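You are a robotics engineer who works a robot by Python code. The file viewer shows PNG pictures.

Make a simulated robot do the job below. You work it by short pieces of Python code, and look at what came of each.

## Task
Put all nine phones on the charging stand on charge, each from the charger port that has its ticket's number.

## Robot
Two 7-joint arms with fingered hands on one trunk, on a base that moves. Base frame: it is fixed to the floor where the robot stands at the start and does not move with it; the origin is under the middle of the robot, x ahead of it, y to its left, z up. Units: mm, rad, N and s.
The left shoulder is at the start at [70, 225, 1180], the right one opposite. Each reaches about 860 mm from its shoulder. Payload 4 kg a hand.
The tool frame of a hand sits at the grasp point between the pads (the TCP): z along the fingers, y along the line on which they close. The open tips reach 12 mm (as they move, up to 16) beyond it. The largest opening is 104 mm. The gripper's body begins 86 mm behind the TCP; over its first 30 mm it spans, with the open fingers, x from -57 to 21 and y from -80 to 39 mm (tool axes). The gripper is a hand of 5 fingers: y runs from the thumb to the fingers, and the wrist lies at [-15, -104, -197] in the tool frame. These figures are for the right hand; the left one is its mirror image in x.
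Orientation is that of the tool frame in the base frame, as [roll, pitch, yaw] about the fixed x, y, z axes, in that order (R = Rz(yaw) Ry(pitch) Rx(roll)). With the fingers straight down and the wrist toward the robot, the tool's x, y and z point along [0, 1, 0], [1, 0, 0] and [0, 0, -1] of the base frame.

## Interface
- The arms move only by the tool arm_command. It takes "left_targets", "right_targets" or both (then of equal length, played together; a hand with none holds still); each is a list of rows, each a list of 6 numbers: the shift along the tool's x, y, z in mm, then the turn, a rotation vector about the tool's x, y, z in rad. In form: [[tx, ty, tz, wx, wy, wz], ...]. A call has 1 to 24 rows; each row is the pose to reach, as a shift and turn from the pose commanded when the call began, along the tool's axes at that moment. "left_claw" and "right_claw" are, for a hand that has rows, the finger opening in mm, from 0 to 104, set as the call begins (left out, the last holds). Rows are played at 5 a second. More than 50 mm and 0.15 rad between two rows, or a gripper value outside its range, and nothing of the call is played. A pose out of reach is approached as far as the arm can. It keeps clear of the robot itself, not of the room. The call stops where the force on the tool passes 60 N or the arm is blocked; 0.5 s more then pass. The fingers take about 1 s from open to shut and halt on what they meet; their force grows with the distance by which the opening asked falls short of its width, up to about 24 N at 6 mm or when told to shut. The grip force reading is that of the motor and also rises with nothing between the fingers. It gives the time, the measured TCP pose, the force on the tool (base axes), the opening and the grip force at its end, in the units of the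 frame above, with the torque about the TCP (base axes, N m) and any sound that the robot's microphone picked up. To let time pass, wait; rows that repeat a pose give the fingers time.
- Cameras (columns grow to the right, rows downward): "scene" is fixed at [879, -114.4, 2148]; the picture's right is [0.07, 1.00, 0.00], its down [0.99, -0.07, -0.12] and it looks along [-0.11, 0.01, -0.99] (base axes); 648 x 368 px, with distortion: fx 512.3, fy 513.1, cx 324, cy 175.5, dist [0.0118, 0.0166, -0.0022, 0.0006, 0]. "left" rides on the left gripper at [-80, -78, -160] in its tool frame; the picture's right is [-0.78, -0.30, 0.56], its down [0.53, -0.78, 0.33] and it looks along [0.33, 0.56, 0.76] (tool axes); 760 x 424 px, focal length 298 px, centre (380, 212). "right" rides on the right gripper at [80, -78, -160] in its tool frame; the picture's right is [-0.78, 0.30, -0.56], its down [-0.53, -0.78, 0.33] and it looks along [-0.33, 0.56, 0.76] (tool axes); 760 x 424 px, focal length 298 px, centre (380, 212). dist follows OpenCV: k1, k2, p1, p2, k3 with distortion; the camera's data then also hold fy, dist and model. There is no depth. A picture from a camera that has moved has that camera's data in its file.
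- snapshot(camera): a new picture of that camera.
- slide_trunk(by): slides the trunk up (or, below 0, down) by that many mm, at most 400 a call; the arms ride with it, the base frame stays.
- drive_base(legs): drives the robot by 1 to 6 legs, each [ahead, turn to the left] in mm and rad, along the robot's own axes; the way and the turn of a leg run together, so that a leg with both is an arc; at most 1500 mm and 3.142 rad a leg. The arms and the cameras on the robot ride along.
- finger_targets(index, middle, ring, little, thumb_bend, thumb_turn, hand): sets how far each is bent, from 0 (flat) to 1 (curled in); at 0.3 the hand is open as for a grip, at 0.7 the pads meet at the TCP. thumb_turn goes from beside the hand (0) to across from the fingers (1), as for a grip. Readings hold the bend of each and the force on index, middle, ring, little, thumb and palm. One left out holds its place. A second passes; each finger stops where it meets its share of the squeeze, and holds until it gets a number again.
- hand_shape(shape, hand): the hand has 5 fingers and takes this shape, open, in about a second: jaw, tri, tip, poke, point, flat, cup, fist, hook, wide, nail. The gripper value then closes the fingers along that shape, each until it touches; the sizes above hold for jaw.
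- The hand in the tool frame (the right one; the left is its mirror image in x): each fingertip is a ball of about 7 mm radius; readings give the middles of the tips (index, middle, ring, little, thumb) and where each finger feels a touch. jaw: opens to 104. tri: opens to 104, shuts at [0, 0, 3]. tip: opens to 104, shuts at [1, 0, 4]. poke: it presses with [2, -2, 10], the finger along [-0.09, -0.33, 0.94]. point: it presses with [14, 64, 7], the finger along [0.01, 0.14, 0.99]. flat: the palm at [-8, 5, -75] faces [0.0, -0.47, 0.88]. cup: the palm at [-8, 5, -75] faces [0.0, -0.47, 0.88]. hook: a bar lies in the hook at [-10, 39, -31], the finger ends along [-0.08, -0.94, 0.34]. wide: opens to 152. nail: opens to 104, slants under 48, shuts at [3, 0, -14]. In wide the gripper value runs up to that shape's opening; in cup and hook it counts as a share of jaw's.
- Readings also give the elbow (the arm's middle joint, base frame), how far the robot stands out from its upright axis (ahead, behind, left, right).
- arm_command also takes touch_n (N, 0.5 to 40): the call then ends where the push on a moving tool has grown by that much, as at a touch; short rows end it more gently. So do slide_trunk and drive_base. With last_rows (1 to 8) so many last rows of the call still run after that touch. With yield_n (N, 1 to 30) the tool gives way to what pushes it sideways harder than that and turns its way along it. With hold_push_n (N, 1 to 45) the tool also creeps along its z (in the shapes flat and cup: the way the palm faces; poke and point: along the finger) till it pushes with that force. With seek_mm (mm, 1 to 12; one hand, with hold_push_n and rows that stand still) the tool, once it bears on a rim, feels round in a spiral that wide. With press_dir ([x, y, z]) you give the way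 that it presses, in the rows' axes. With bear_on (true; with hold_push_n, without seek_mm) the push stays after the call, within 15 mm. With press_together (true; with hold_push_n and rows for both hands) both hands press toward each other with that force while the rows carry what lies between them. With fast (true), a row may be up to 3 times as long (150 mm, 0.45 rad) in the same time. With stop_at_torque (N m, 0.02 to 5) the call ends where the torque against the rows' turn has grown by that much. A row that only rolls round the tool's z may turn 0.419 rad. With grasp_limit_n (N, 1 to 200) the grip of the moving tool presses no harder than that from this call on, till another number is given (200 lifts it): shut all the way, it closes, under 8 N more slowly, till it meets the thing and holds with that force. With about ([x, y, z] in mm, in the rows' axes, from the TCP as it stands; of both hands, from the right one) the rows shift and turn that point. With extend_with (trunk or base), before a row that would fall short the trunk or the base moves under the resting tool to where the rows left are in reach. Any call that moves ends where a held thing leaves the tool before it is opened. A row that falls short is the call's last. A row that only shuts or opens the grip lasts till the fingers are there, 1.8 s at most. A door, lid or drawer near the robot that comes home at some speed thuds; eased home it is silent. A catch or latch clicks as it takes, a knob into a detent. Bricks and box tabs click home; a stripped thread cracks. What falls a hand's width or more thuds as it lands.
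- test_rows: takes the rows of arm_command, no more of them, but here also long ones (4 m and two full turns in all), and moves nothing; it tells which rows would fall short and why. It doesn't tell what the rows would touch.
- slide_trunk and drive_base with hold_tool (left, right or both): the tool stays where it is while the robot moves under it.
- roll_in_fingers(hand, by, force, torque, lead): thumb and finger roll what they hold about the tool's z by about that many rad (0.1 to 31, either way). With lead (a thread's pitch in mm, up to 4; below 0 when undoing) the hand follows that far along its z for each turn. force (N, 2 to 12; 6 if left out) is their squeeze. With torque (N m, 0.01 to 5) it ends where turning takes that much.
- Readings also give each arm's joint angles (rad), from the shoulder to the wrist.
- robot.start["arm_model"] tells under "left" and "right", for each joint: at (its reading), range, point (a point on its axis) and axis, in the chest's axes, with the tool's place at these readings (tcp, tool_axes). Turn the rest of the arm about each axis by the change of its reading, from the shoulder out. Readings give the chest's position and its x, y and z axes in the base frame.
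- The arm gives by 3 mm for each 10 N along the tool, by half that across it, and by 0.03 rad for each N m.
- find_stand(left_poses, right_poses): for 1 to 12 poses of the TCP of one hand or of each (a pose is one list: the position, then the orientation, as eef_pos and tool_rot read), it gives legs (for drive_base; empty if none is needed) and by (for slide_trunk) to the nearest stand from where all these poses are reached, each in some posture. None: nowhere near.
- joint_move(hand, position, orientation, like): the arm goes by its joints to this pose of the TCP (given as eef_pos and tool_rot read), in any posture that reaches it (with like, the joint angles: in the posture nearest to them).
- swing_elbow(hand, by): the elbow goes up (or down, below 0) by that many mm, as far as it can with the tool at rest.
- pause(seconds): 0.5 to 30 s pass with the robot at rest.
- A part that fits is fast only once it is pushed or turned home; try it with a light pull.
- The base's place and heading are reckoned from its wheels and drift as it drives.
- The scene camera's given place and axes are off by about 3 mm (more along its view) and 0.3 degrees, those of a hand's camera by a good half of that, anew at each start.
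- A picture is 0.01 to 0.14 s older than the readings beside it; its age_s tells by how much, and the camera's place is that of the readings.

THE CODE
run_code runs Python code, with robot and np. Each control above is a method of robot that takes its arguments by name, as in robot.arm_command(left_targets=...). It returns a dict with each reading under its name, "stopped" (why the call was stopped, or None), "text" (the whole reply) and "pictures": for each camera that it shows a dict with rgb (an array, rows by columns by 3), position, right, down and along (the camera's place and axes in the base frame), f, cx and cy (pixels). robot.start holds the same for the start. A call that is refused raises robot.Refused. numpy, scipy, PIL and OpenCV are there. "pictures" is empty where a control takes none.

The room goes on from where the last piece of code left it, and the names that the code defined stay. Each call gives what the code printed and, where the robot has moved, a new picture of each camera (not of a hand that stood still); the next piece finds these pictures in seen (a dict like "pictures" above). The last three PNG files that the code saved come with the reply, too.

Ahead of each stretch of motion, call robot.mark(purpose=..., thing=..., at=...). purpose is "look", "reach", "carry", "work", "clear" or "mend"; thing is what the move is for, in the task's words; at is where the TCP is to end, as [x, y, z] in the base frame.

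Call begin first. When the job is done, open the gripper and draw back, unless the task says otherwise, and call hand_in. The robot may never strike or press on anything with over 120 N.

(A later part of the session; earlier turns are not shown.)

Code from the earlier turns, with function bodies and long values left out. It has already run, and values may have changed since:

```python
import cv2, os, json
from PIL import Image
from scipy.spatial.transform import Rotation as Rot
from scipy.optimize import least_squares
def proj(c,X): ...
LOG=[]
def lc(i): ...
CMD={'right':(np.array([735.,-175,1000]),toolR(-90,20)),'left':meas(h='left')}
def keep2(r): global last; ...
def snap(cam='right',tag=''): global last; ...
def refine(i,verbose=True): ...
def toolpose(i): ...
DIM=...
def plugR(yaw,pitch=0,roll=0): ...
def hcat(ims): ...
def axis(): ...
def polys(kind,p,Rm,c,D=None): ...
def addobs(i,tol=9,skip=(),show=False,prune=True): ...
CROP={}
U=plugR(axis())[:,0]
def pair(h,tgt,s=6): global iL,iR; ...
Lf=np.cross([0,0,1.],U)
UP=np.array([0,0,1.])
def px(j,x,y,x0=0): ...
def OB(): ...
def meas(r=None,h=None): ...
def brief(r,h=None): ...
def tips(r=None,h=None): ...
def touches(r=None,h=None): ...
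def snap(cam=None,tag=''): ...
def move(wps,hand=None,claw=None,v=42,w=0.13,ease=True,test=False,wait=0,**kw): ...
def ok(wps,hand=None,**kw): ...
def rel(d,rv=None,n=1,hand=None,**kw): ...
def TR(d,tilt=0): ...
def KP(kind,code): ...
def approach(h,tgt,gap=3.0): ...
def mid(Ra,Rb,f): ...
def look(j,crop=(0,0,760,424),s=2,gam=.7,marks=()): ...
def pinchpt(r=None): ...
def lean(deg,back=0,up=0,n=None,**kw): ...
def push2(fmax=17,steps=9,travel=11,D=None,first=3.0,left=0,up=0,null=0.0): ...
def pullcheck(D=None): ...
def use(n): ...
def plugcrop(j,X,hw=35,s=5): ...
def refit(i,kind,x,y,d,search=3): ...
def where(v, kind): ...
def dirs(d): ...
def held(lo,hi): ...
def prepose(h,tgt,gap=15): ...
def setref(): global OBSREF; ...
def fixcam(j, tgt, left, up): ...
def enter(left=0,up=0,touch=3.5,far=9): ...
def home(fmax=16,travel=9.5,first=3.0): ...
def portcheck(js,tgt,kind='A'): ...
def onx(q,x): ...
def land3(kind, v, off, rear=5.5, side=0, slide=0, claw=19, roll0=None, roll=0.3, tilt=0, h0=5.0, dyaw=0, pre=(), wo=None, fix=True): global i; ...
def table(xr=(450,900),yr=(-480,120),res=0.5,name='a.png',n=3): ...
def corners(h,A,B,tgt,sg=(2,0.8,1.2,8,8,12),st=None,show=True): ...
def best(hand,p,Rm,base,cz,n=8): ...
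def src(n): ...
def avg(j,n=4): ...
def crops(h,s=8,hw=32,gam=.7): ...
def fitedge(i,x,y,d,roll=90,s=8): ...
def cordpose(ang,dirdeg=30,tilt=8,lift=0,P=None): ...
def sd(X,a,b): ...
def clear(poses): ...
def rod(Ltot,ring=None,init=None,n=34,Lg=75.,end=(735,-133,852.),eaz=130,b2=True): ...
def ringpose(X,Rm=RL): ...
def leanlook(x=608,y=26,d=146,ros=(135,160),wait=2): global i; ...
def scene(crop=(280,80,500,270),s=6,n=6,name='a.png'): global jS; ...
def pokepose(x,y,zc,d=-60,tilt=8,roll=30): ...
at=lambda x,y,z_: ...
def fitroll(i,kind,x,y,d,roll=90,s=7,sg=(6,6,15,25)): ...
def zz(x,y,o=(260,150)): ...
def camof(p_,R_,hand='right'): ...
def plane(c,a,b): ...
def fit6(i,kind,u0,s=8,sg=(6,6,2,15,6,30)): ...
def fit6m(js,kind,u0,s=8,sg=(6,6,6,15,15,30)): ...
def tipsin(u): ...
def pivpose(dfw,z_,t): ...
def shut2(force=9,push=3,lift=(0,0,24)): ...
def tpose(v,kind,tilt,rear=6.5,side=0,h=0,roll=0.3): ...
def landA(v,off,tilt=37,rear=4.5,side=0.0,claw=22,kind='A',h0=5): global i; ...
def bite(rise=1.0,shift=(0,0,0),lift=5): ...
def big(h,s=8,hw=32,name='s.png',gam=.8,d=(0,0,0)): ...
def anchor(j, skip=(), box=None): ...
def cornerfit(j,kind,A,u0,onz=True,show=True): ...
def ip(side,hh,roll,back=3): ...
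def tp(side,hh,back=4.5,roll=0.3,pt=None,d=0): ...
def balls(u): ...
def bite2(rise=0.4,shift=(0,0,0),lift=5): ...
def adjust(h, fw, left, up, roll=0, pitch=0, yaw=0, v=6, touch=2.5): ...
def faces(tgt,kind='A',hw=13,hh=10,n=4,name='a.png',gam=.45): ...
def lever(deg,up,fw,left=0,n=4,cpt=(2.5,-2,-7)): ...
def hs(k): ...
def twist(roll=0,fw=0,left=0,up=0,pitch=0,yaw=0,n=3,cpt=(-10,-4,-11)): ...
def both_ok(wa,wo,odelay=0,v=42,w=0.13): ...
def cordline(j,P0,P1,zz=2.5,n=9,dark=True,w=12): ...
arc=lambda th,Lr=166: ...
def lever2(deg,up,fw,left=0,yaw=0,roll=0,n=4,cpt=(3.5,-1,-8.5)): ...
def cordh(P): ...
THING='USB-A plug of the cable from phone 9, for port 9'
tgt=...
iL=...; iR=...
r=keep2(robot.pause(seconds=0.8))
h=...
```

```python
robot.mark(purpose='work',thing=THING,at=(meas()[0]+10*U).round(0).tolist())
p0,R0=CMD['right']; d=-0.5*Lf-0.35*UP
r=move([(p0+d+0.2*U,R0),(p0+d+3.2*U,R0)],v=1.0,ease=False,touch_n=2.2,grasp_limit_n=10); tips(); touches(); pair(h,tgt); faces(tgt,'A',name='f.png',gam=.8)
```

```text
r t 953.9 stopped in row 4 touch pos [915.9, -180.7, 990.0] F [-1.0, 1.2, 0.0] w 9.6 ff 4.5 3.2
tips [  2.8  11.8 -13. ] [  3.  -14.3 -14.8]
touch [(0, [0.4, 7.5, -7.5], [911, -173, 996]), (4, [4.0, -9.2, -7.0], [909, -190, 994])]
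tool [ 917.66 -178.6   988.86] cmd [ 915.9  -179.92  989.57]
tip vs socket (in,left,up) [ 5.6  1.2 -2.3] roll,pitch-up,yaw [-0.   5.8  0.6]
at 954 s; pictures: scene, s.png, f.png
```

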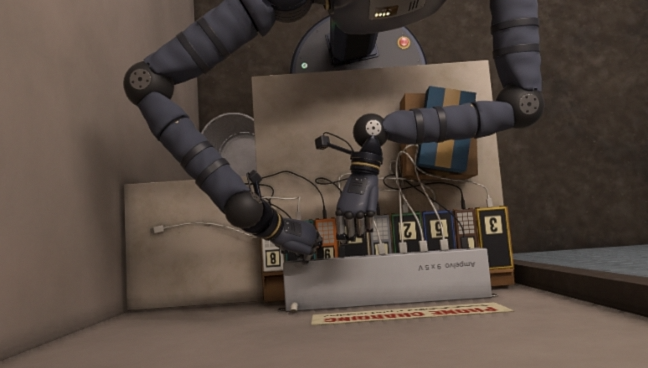

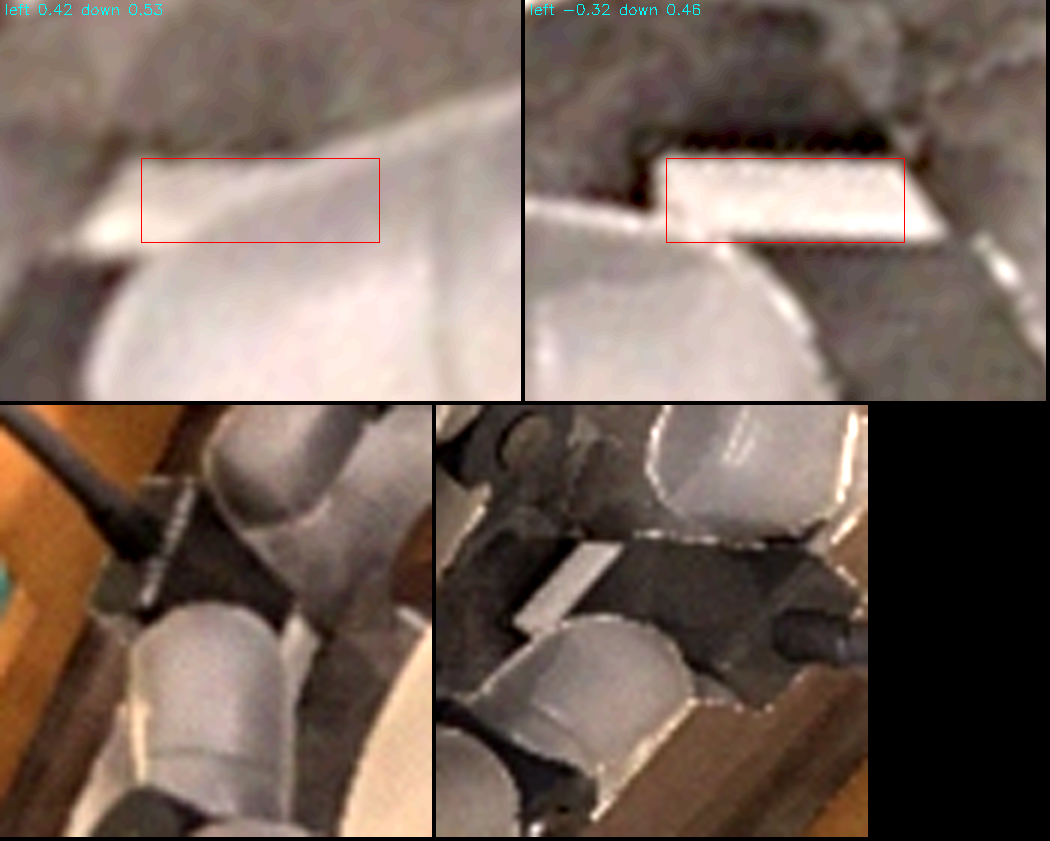

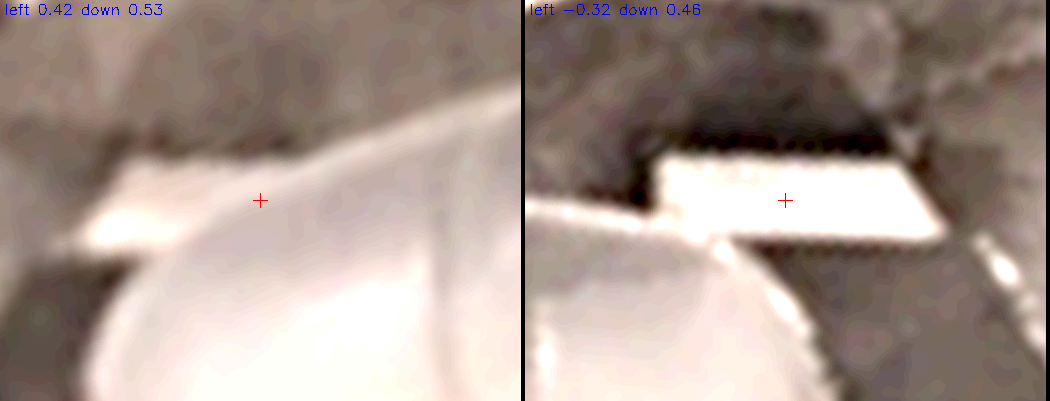

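```python
big(h,gam=.5,name='b.png',hw=32)
```

```text
at 954 s; pictures: b.png
```

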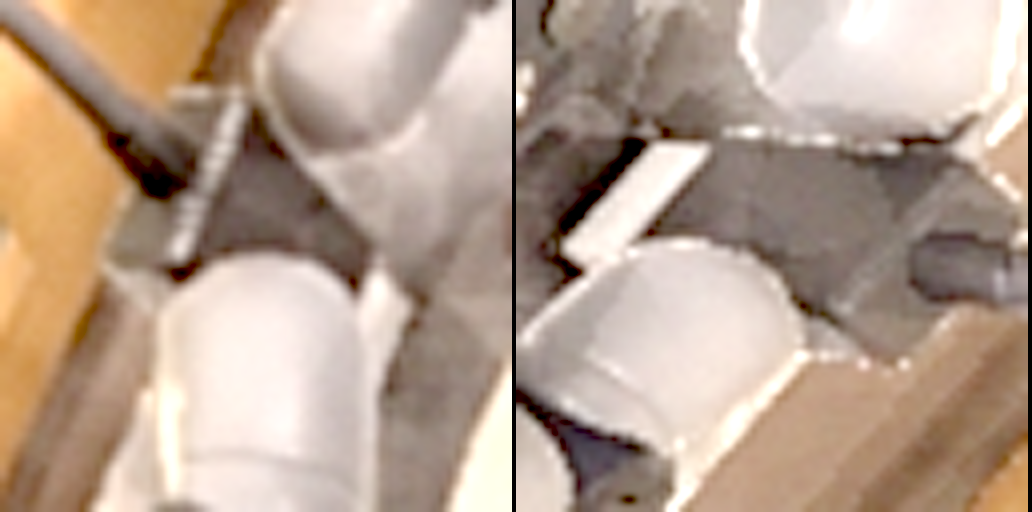

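```python
h=corners(h,{'RL':(242,100),'FL':(375,255),'RR':(176,268,1.5),'RRb':(103,258,1.5),'RLb':(170,97,2)},{'FR':(722,137),'RR':(958,160,1.5),'RL':(832,308),'RLb':(897,362,1.5),'RRb':(1025,215,2),'TR':(650,142),'TL':(562,250)},tgt,sg=(3,1.5,2.5,10,12,12))
t=np.array(last['right_fingertips']); print('balls in plug frame',[(h['R'].T@(t[k]-h['p'])).round(1) for k in(0,4)])
tt=last['right_touch']; print('touch in plug frame',[(h['R'].T@(np.array(tt[k])-h['p'])).round(1) for k in(0,4)])
```

```text
corners [-0.22  0.03  0.58  0.04 13.75  3.45] tool shift [ 0.98 -2.72  0.17] tip [-18.49   0.04   9.2 ] res 1.0
tip vs socket (in,left,up) [ 6.5 -1.3 -2.9] roll,pitch-up,yaw [-0.5  8.1  0.9]
balls in plug frame [array([-8.5, 12.4, 10.3]), array([ -9.5, -13.5,  13.4])]
touch in plug frame [array([-4. ,  7.9,  6.6]), array([-7.1, -8.9,  5.6])]
at 954 s; pictures: o.png
```

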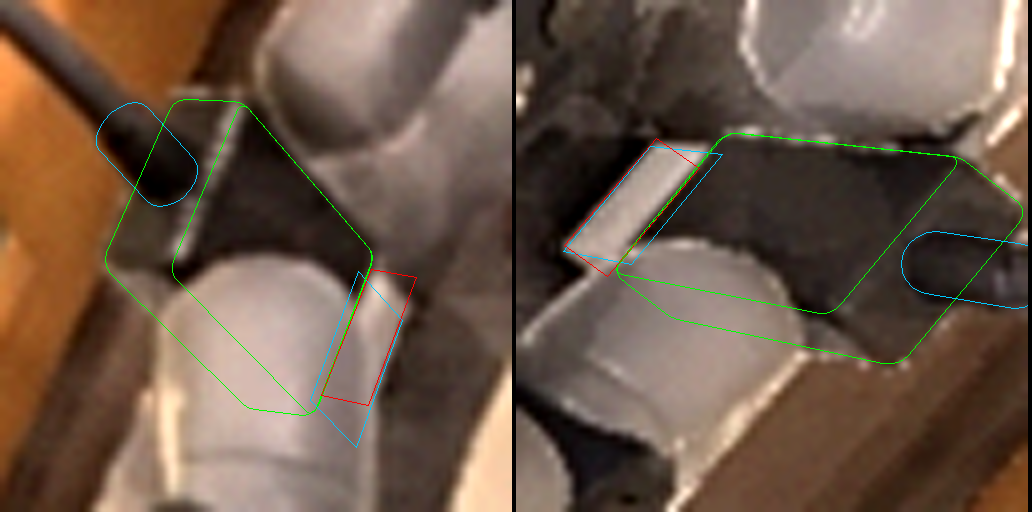

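```python
r=rel(0.8*U+0.5*UP,n=2,right_claw=0,grasp_limit_n=22); tips(); touches(); pair(h,tgt); big(h,gam=.5,name='b.png',hw=32)
```

```text
r t 955.1 stopped in row 2 (right hand): the held thing left the tool; the commanded pose is now the measured one pos [917.4, -181.0, 989.3] F [0.5, 0.2, 0.8] w 0.4 ff 0.1 0.0
tips [  4.1   4.2 -14.9] [  2.6  -7.  -16.8]
touch None
tool [ 918.18 -178.88  989.2 ] cmd [ 917.4 -181.   989.3]
tip vs socket (in,left,up) [ 6.   1.1 -2.8] roll,pitch-up,yaw [-0.6  8.   0.7]
at 955 s; pictures: scene, right, s.png, b.png
```

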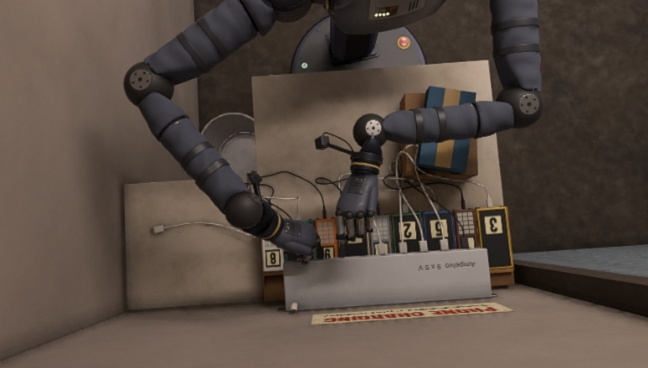

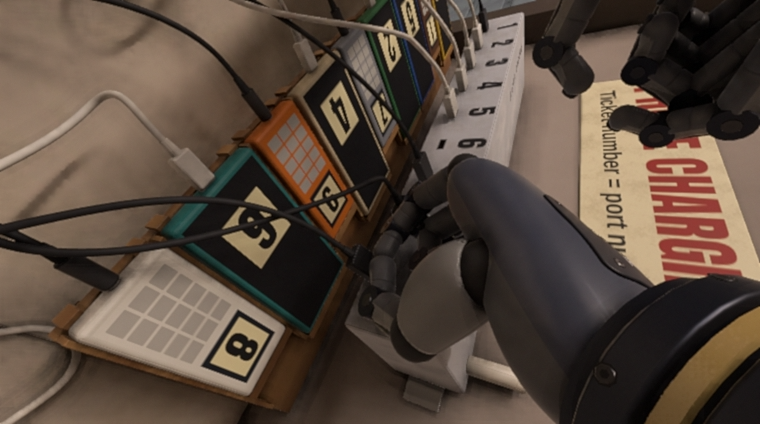

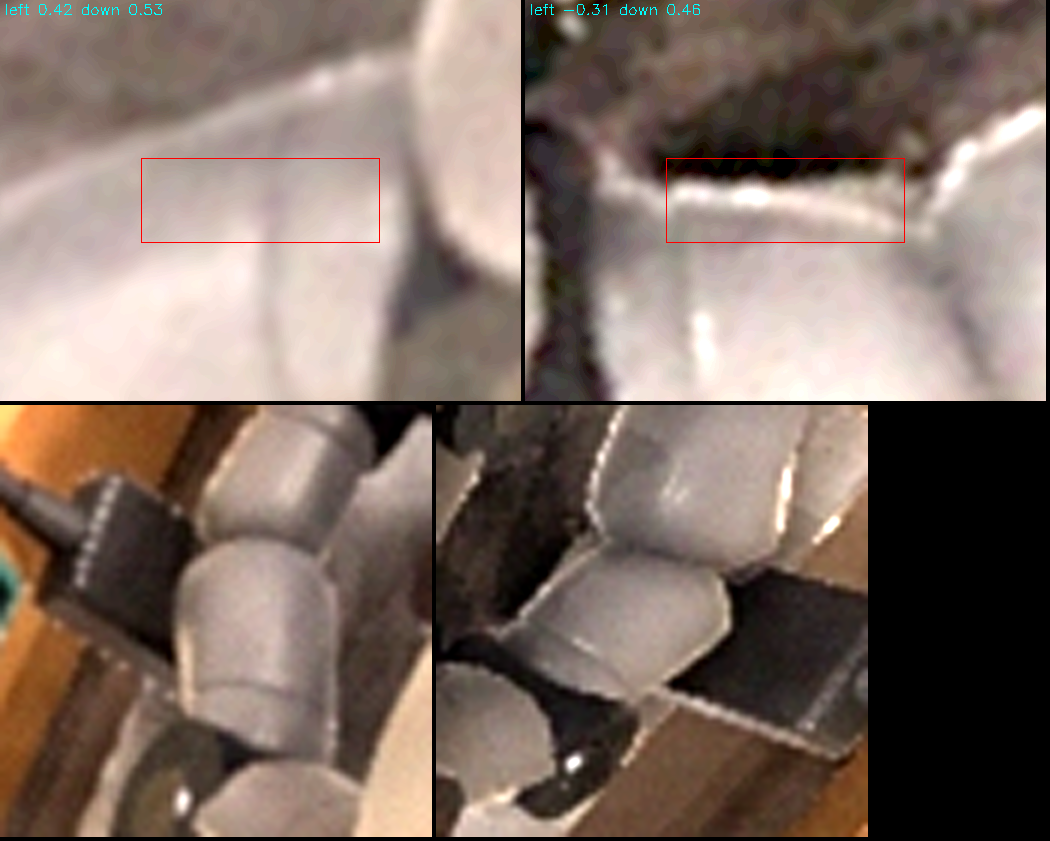

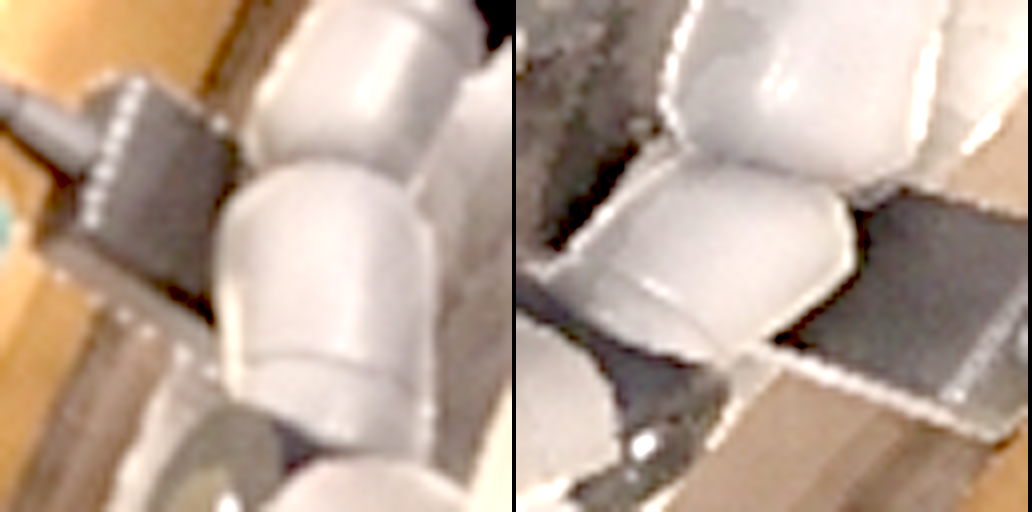

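```python
big(h,gam=.55,name='b.png',hw=36,s=7,d=(-4,0,-10)); Image.fromarray(hcat([look(iR,(200,160,440,340),3,gam=.6),look(iL,(540,150,760,330),3,gam=.6)])).save('a.png')
```

```text
at 955 s; pictures: b.png, a.png
```

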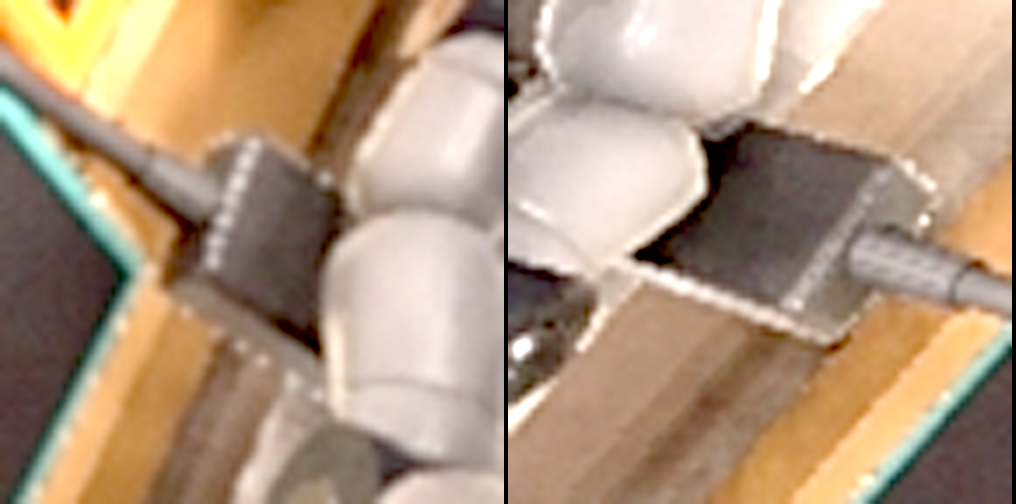

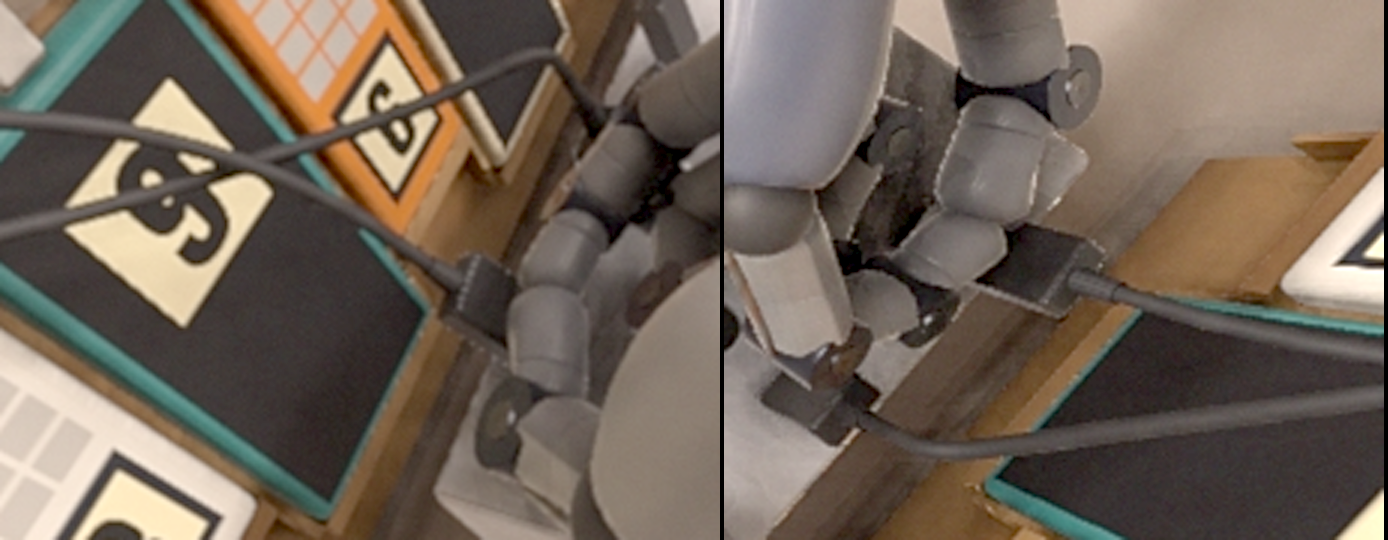

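```python
def worldfit(A,B,LA,LB,u0,kind='A'):
    oL=(CROP[iR][2]-CROP[iR][0])*CROP[iR][4]+4; cs=(lc(iR),lc(iL))
    def f(u):
        p,Rm=u[:3],plugR(*u[3:6]); out=[u[6:]/1.2]
        for c,j,D_,L_,o,sh in((cs[0],iR,A,LA,0,u[6:]),(cs[1],iL,B,LB,oL,0)):
            out+=[(proj(c,p+sh+Rm@KP(kind,k))-px(j,*q[:2],x0=o))/(.6*(q[2] if len(q)>2 else 1)) for k,q in D_.items()]
            for k,q in L_.items():
                a,b=proj(c,p+sh+Rm@KP(kind,'R'+k)),proj(c,p+sh+Rm@KP(kind,'F'+k)); d=(b-a)/np.linalg.norm(b-a); e=px(j,*q,x0=o)-a; out.append([(e[0]*d[1]-e[1]*d[0])/.5])
        return np.concatenate(out)
    r=least_squares(f,np.r_[u0,0,0,0],loss='soft_l1',f_scale=2); u=r.x; p,Rm=u[:3],plugR(*u[3:6])
    print('centre',p.round(1),'yaw,pitch,roll',u[3:6].round(1),'shift',u[6:].round(1),'tip',(p+Rm[:,0]*(11.9+9.5)).round(1),'res',abs(r.fun[3:]*.6).max().round(1))
    ims=[]
    for c,j,sh in((cs[0],iR,u[6:]),(cs[1],iL,0)):
        crop=CROP[j][:4]; s=CROP[j][4]; im=look(j,crop,s,gam=.6)
        for n,q in polys(kind,p+sh,Rm,c):
            if n in('bs','btop','b','m','mtop','s'): cv2.polylines(im,[((q-crop[:2]+.5)*s).round().astype(np.int32)],True,(0,255,0) if n[0]=='b' else (0,200,255),1)
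        ims.append(im)
    Image.fromarray(hcat(ims)).save('o.png'); return p,Rm,u
pw,Rw,uw=worldfit({'RL':(255,138),'RR':(205,265),'RRb':(165,283),'RLb':(210,155,1.5),'S':(150,165,2)},{'RR':(892,158),'RL':(785,305),'RLb':(835,345),'RRb':(935,188),'S':(955,283,2)},{'L':(335,195),'R':(322,352),'Rb':(300,378)},{'R':(750,122),'L':(635,265)},np.r_[915,-180,980,0,25,0])
print(tgt,toolpose(iR)[0],meas()[0],CMD['right'][0]); print(plugR(0,25,0)[:,0])
```

```text
centre [ 916.7 -180.8  983.3] yaw,pitch,roll [  0.9  26.1 -10.6] shift [ 0.5  2.2 -0.3] tip [ 935.9 -180.5  992.7] res 1.2
[ 932.64 -179.84  994.45] [ 918.18 -178.88  989.2 ] [ 917.4 -181.   989.3] [ 917.4 -181.   989.3]
[0.91 0.   0.42]
at 955 s; pictures: o.png
```

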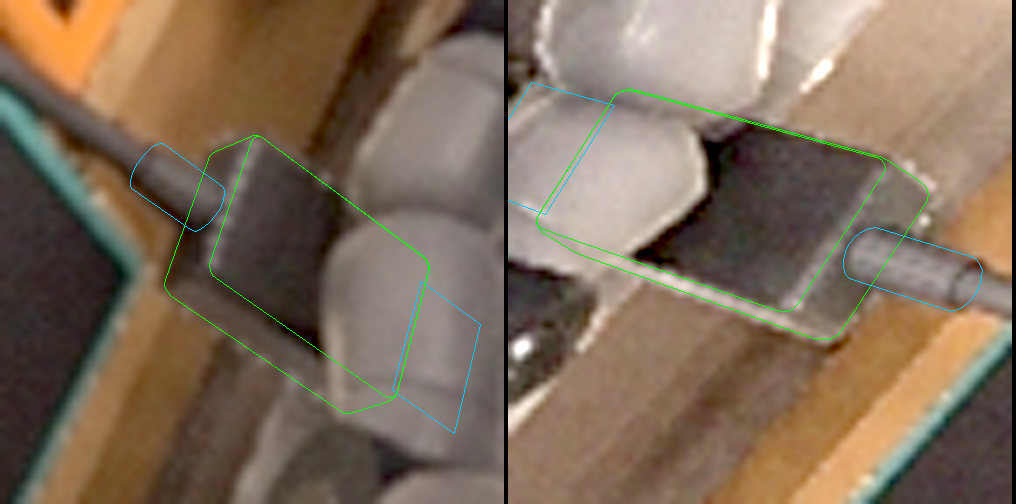

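```python
p0,R0=CMD['right']; offw=toolpose(iR)[0]-p0
ball=np.array([3.2,-0.9,-14.2]); cb=p0+R0@ball
Rn=Rot.from_rotvec(np.radians(-3.0)*U).as_matrix()@TR(0,46)
goal=np.array([909.3,-178.7,984.2])-offw; pn=goal-Rn@ball; print(cb,goal,pn, np.degrees(Rot.from_matrix(Rn@R0.T).as_rotvec()), ok([(pn,Rn)]))
robot.mark(purpose='mend',thing=THING,at=pn.round(0).tolist())
Rm_=mid(R0,Rn,.8); pm_=cb+[0.5,1.2,-2]-Rm_@ball
r=move([(pm_,Rm_)],claw=25,v=4,w=0.07,wait=1,grasp_limit_n=24); tips(); touches()
iR=snap(); iL=snap(OB()); addobs(iR); refine(iR,False); anchor(iL); hw_=dict(h); pv,Rv=toolpose(iR); hw_['p']=Rv.T@(pw-pv); big(hw_,gam=.55,name='b.png',hw=36,s=7)
```

```text
[ 906.93 -181.14  999.46] [ 908.52 -180.82  984.3 ] [ 920.96 -180.31  976.7 ] [  1.03 -12.69   1.  ] True
r t 957.2  pos [919.4, -179.7, 989.8] F [-0.6, -1.2, 1.3] w 25.0 ff 3.5 0.0
tips [  1.9  20.2 -13.8] [  3.2 -19.7 -15.3]
touch [(0, [2.3, 40.1, -17.6], [905, -139, 999])]
at 957 s; pictures: scene, right, b.png
```

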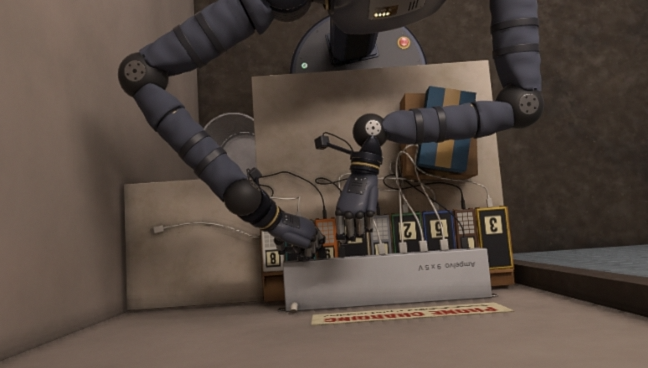

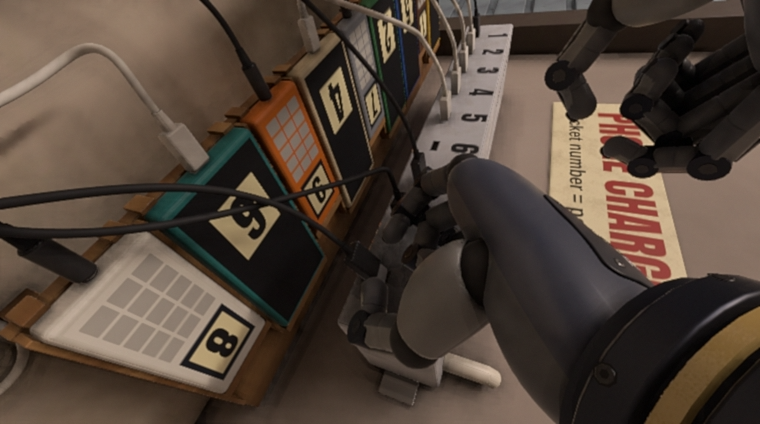

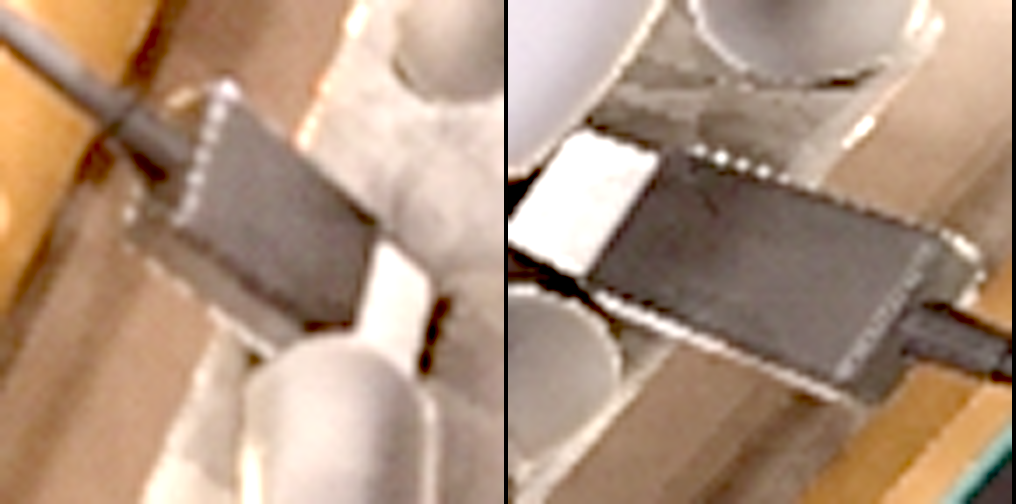

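```python
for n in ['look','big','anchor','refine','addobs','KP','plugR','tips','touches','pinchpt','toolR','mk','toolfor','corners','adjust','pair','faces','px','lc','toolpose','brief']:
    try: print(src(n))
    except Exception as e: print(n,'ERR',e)
print(DIM, CMD['right'], meas(), pn, Rn, pw, tgt)
```

```text
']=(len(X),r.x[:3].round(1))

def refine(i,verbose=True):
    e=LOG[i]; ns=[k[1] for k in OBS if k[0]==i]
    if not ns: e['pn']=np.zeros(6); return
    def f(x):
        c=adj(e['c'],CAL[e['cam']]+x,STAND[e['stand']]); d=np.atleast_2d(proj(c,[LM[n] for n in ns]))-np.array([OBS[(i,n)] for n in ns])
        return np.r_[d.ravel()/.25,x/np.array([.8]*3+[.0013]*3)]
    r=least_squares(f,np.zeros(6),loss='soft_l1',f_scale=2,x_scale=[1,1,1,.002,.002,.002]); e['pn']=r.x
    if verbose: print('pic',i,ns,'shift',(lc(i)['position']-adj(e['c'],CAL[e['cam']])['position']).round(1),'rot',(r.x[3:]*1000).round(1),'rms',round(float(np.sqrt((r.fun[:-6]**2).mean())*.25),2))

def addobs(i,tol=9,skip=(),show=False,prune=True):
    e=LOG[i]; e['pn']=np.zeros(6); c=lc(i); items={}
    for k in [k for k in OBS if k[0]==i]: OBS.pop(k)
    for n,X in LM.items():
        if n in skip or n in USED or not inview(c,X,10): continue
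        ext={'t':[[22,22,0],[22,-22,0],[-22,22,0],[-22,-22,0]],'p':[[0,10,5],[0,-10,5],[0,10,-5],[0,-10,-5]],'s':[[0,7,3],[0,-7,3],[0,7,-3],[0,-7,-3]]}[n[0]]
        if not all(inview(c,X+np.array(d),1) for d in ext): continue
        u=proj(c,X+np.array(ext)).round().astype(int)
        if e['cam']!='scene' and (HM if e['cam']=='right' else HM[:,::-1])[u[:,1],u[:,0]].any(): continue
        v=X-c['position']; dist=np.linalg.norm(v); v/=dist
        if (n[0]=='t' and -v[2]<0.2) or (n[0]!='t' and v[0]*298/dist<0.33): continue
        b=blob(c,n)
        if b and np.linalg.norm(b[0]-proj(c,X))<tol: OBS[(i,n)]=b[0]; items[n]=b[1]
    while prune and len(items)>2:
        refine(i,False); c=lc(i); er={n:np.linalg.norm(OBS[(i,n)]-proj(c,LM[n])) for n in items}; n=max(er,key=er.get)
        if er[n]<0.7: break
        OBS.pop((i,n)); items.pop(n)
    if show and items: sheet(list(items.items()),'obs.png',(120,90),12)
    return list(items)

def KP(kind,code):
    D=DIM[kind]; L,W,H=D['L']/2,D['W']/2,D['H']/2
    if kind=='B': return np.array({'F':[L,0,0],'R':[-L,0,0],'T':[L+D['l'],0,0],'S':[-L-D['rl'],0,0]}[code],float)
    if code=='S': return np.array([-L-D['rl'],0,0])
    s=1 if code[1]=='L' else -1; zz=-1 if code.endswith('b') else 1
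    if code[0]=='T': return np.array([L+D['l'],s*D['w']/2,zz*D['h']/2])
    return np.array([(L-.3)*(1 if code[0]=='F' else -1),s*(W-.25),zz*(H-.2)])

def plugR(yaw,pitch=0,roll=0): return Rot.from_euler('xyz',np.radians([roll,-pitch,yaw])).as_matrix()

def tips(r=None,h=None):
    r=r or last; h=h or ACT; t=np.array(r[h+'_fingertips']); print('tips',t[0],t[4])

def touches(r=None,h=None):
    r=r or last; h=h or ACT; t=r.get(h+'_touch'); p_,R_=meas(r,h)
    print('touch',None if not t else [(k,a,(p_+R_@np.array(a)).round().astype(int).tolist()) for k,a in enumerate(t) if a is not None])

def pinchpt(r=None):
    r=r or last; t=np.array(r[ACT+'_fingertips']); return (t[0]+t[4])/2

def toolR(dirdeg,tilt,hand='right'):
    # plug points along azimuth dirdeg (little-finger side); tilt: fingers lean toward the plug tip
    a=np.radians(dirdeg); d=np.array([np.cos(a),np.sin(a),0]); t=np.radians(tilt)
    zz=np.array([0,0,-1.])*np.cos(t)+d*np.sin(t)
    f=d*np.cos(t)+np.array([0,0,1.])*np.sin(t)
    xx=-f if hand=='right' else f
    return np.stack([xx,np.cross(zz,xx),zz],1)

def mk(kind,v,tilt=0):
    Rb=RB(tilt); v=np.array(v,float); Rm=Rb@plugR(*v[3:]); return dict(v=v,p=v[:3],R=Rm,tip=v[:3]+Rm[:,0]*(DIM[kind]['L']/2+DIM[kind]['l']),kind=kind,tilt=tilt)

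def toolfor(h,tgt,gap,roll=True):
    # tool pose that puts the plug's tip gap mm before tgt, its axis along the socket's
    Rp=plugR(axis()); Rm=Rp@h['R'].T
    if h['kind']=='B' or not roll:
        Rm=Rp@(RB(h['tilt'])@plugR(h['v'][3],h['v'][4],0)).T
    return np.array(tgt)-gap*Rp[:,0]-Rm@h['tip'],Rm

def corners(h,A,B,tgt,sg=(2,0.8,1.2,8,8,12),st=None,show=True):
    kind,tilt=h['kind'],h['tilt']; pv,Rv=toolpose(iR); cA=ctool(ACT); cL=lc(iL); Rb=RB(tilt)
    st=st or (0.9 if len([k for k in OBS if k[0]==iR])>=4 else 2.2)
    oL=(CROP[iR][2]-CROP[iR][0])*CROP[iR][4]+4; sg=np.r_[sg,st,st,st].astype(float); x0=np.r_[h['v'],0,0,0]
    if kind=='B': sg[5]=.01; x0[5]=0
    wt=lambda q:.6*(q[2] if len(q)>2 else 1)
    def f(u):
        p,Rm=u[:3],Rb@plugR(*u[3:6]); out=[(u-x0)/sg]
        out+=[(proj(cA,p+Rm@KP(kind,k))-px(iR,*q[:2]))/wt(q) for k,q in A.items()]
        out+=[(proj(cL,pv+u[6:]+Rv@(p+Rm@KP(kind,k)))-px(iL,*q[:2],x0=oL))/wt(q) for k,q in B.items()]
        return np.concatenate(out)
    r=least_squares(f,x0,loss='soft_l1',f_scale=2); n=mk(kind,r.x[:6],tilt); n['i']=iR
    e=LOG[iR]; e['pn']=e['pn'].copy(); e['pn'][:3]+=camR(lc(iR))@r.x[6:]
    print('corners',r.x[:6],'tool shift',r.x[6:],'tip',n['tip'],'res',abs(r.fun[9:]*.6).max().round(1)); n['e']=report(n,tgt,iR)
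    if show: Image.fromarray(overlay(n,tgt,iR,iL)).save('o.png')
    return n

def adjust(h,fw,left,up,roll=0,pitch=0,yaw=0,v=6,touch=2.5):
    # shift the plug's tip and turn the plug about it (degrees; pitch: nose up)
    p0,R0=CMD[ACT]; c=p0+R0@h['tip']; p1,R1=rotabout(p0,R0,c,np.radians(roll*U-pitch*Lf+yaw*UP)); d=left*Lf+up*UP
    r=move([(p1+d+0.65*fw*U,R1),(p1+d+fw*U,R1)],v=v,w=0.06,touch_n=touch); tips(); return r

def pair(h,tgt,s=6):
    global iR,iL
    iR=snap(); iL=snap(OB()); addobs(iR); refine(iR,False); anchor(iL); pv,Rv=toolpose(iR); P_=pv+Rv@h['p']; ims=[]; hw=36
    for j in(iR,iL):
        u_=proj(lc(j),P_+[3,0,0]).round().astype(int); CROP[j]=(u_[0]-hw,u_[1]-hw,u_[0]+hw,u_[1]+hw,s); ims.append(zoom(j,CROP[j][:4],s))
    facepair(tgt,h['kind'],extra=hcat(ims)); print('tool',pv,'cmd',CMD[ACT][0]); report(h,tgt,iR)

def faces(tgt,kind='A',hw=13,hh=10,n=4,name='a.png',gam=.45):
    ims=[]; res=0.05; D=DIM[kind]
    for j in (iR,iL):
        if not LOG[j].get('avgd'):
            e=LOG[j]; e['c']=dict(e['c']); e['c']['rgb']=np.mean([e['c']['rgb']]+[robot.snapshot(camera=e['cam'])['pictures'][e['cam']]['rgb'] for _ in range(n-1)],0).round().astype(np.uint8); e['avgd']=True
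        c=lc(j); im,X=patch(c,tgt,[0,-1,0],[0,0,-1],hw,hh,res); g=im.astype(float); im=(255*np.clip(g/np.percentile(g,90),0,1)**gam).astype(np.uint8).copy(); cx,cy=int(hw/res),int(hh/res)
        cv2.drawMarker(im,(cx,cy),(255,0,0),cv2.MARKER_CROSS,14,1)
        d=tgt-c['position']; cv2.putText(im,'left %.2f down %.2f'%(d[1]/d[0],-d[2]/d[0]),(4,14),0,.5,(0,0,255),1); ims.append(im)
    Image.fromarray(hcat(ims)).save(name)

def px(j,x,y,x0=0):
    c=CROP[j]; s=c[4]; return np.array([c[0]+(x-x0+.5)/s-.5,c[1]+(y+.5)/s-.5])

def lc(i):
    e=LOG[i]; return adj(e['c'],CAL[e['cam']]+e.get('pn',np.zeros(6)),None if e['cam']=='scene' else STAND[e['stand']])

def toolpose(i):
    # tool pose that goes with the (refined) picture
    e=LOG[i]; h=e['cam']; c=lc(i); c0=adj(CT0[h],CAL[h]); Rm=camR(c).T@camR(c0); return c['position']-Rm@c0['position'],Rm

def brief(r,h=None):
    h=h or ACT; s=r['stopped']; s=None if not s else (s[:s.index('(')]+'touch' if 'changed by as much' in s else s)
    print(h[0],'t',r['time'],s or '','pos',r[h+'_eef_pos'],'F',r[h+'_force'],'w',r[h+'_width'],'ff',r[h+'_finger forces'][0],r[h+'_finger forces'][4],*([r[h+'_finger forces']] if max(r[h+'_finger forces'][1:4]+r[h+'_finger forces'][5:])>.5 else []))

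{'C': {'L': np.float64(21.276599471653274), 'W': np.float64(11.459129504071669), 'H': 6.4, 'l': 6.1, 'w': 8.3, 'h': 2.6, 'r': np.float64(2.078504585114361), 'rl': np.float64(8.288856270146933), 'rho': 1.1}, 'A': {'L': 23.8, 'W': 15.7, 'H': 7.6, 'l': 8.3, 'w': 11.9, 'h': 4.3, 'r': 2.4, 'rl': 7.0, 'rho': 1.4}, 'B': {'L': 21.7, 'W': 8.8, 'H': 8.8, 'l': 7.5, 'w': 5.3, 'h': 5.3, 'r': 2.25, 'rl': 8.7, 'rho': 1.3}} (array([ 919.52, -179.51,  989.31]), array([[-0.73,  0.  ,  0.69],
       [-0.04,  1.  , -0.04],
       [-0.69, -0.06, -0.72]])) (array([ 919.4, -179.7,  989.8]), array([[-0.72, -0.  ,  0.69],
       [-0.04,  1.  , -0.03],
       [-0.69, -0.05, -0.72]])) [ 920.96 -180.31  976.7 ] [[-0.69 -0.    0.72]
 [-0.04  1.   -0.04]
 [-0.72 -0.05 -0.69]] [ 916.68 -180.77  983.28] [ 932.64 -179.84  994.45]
at 957 s; pictures: none, as the robot has not moved
```

```python
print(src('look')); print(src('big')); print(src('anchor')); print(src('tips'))
iR=snap('right'); iL=snap('left'); avg(iR); avg(iL)
addobs(iR); refine(iR,True); anchor(iL)
ims=[]
for j in (iR,iL):
    u_=proj(lc(j),pw+[0,0,2]).round().astype(int); hw=50; s=6
    CROP[j]=(u_[0]-hw,u_[1]-hw,u_[0]+hw,u_[1]+hw,s); ims.append(look(j,CROP[j][:4],s,gam=.55))
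Image.fromarray(hcat(ims)).save('b.png')
Image.fromarray(hcat([LOG[iR]['c']['rgb'],LOG[iL]['c']['rgb']])).save('a.png')
print(last['right_finger forces'], last['right_fingertips'], last['right_width'])
```

```text
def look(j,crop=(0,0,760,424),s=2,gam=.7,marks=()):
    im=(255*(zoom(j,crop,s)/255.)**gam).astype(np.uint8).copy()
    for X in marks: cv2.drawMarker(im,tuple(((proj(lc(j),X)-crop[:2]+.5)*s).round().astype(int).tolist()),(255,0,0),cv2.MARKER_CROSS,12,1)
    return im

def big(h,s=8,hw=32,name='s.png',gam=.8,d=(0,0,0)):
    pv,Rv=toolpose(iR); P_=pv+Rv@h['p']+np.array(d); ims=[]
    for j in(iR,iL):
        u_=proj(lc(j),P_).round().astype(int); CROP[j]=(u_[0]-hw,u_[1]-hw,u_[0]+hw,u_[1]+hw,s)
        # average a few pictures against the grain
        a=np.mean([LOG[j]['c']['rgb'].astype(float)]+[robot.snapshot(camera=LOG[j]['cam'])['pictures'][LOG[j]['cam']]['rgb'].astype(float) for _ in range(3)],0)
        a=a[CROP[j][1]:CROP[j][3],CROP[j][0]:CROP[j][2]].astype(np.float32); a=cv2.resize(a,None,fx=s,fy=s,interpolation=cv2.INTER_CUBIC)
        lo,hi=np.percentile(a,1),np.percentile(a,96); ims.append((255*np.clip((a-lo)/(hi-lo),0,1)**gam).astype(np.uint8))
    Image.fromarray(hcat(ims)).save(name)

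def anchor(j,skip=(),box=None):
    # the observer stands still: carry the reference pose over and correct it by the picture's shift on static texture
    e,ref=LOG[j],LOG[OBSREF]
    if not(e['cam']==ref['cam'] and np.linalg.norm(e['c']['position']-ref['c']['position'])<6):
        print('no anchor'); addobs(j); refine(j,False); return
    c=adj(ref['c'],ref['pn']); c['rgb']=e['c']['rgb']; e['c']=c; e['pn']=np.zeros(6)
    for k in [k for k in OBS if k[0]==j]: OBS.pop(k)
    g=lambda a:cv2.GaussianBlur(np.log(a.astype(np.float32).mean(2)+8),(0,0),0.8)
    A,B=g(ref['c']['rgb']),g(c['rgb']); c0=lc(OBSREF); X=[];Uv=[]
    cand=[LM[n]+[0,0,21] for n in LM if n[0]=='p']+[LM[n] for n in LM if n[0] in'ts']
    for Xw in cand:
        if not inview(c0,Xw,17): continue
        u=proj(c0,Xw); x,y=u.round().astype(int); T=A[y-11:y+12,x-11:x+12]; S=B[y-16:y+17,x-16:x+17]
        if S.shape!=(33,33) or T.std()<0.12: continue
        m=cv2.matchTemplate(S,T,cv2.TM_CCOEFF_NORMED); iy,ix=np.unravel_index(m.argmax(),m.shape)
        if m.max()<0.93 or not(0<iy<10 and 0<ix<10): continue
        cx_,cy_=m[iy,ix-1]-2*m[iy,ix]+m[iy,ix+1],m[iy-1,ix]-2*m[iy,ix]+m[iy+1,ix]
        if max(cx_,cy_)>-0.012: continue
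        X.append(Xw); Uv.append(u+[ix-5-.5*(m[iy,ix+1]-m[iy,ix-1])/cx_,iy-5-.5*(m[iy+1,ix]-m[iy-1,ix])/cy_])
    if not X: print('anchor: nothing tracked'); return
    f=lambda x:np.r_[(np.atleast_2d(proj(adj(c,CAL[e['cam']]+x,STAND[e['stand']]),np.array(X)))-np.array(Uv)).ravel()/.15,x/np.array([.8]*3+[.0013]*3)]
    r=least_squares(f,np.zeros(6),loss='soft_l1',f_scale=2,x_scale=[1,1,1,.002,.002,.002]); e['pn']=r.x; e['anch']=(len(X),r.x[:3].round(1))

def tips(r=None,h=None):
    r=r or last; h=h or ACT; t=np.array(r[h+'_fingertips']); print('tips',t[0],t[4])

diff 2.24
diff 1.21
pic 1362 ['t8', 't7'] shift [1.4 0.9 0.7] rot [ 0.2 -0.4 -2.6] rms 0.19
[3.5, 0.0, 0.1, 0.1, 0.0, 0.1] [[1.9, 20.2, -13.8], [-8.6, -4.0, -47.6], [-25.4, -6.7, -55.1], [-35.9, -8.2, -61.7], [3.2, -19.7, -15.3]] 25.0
at 957 s; pictures: b.png, a.png
```

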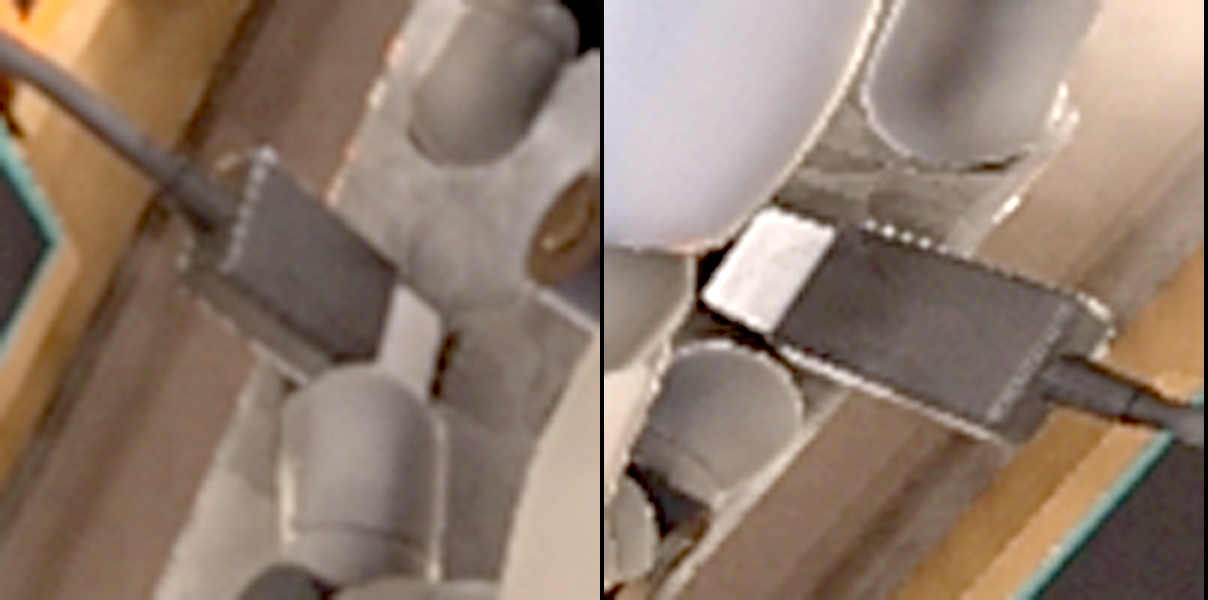

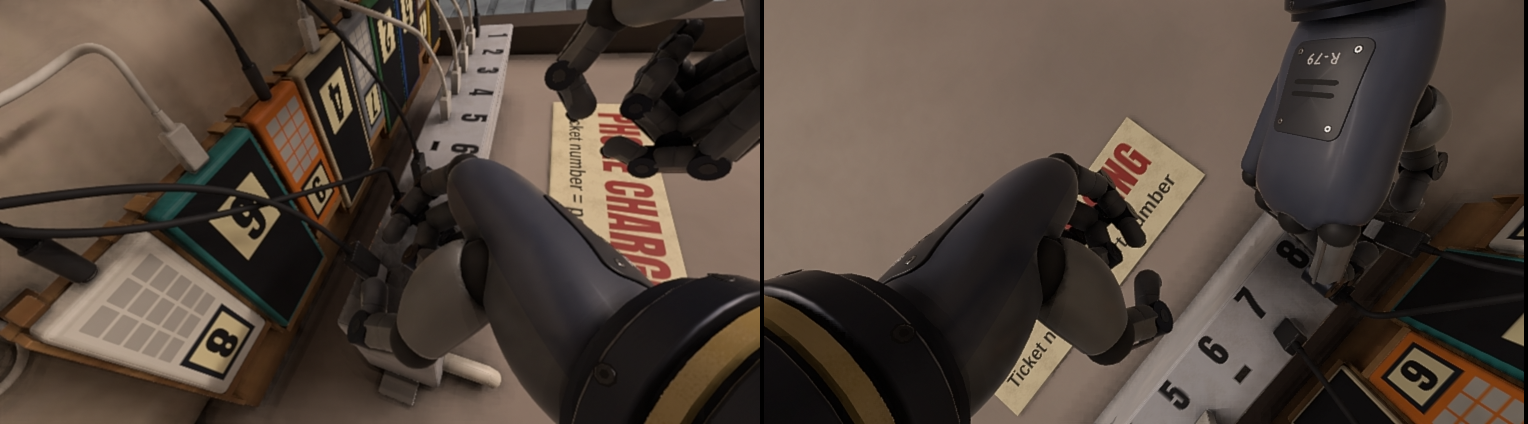

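```python
p_,R_,u_=worldfit({'RL':(264,155),'RR':(226,264),'RRb':(184,268,1.5),'FL':(398,270)},{'RR':(1078,298),'RL':(1000,418),'RLb':(1022,440,1.5),'RRb':(1112,325,1.5),'FR':(835,228),'FL':(775,332),'TR':(776,208),'TL':(705,295)},{},{},np.r_[pw,1,26,-10])
pv,Rv=toolpose(iR); t=np.array(last['right_fingertips'])
print('tool',pv,'balls',pv+Rv@t[0],pv+Rv@t[4])
for k in range(5): print(k,(pv+Rv@t[k]).round(1))
```

```text
centre [ 918.6 -180.9  981.1] yaw,pitch,roll [ -0.9  30.5 -11.1] shift [0.1 3.7 0.7] tip [ 937.  -181.2  992. ] res 1.9
tool [ 919.92 -177.9   990.26] balls [ 908.98 -157.3   997.89] [ 907.04 -197.14 1000.06]
0 [ 909.  -157.3  997.9]
1 [ 893.2 -179.9 1030.7]
2 [ 900.2 -181.7 1047.9]
3 [ 903.2 -182.6 1060. ]
4 [ 907.  -197.1 1000.1]
at 957 s; pictures: o.png
```

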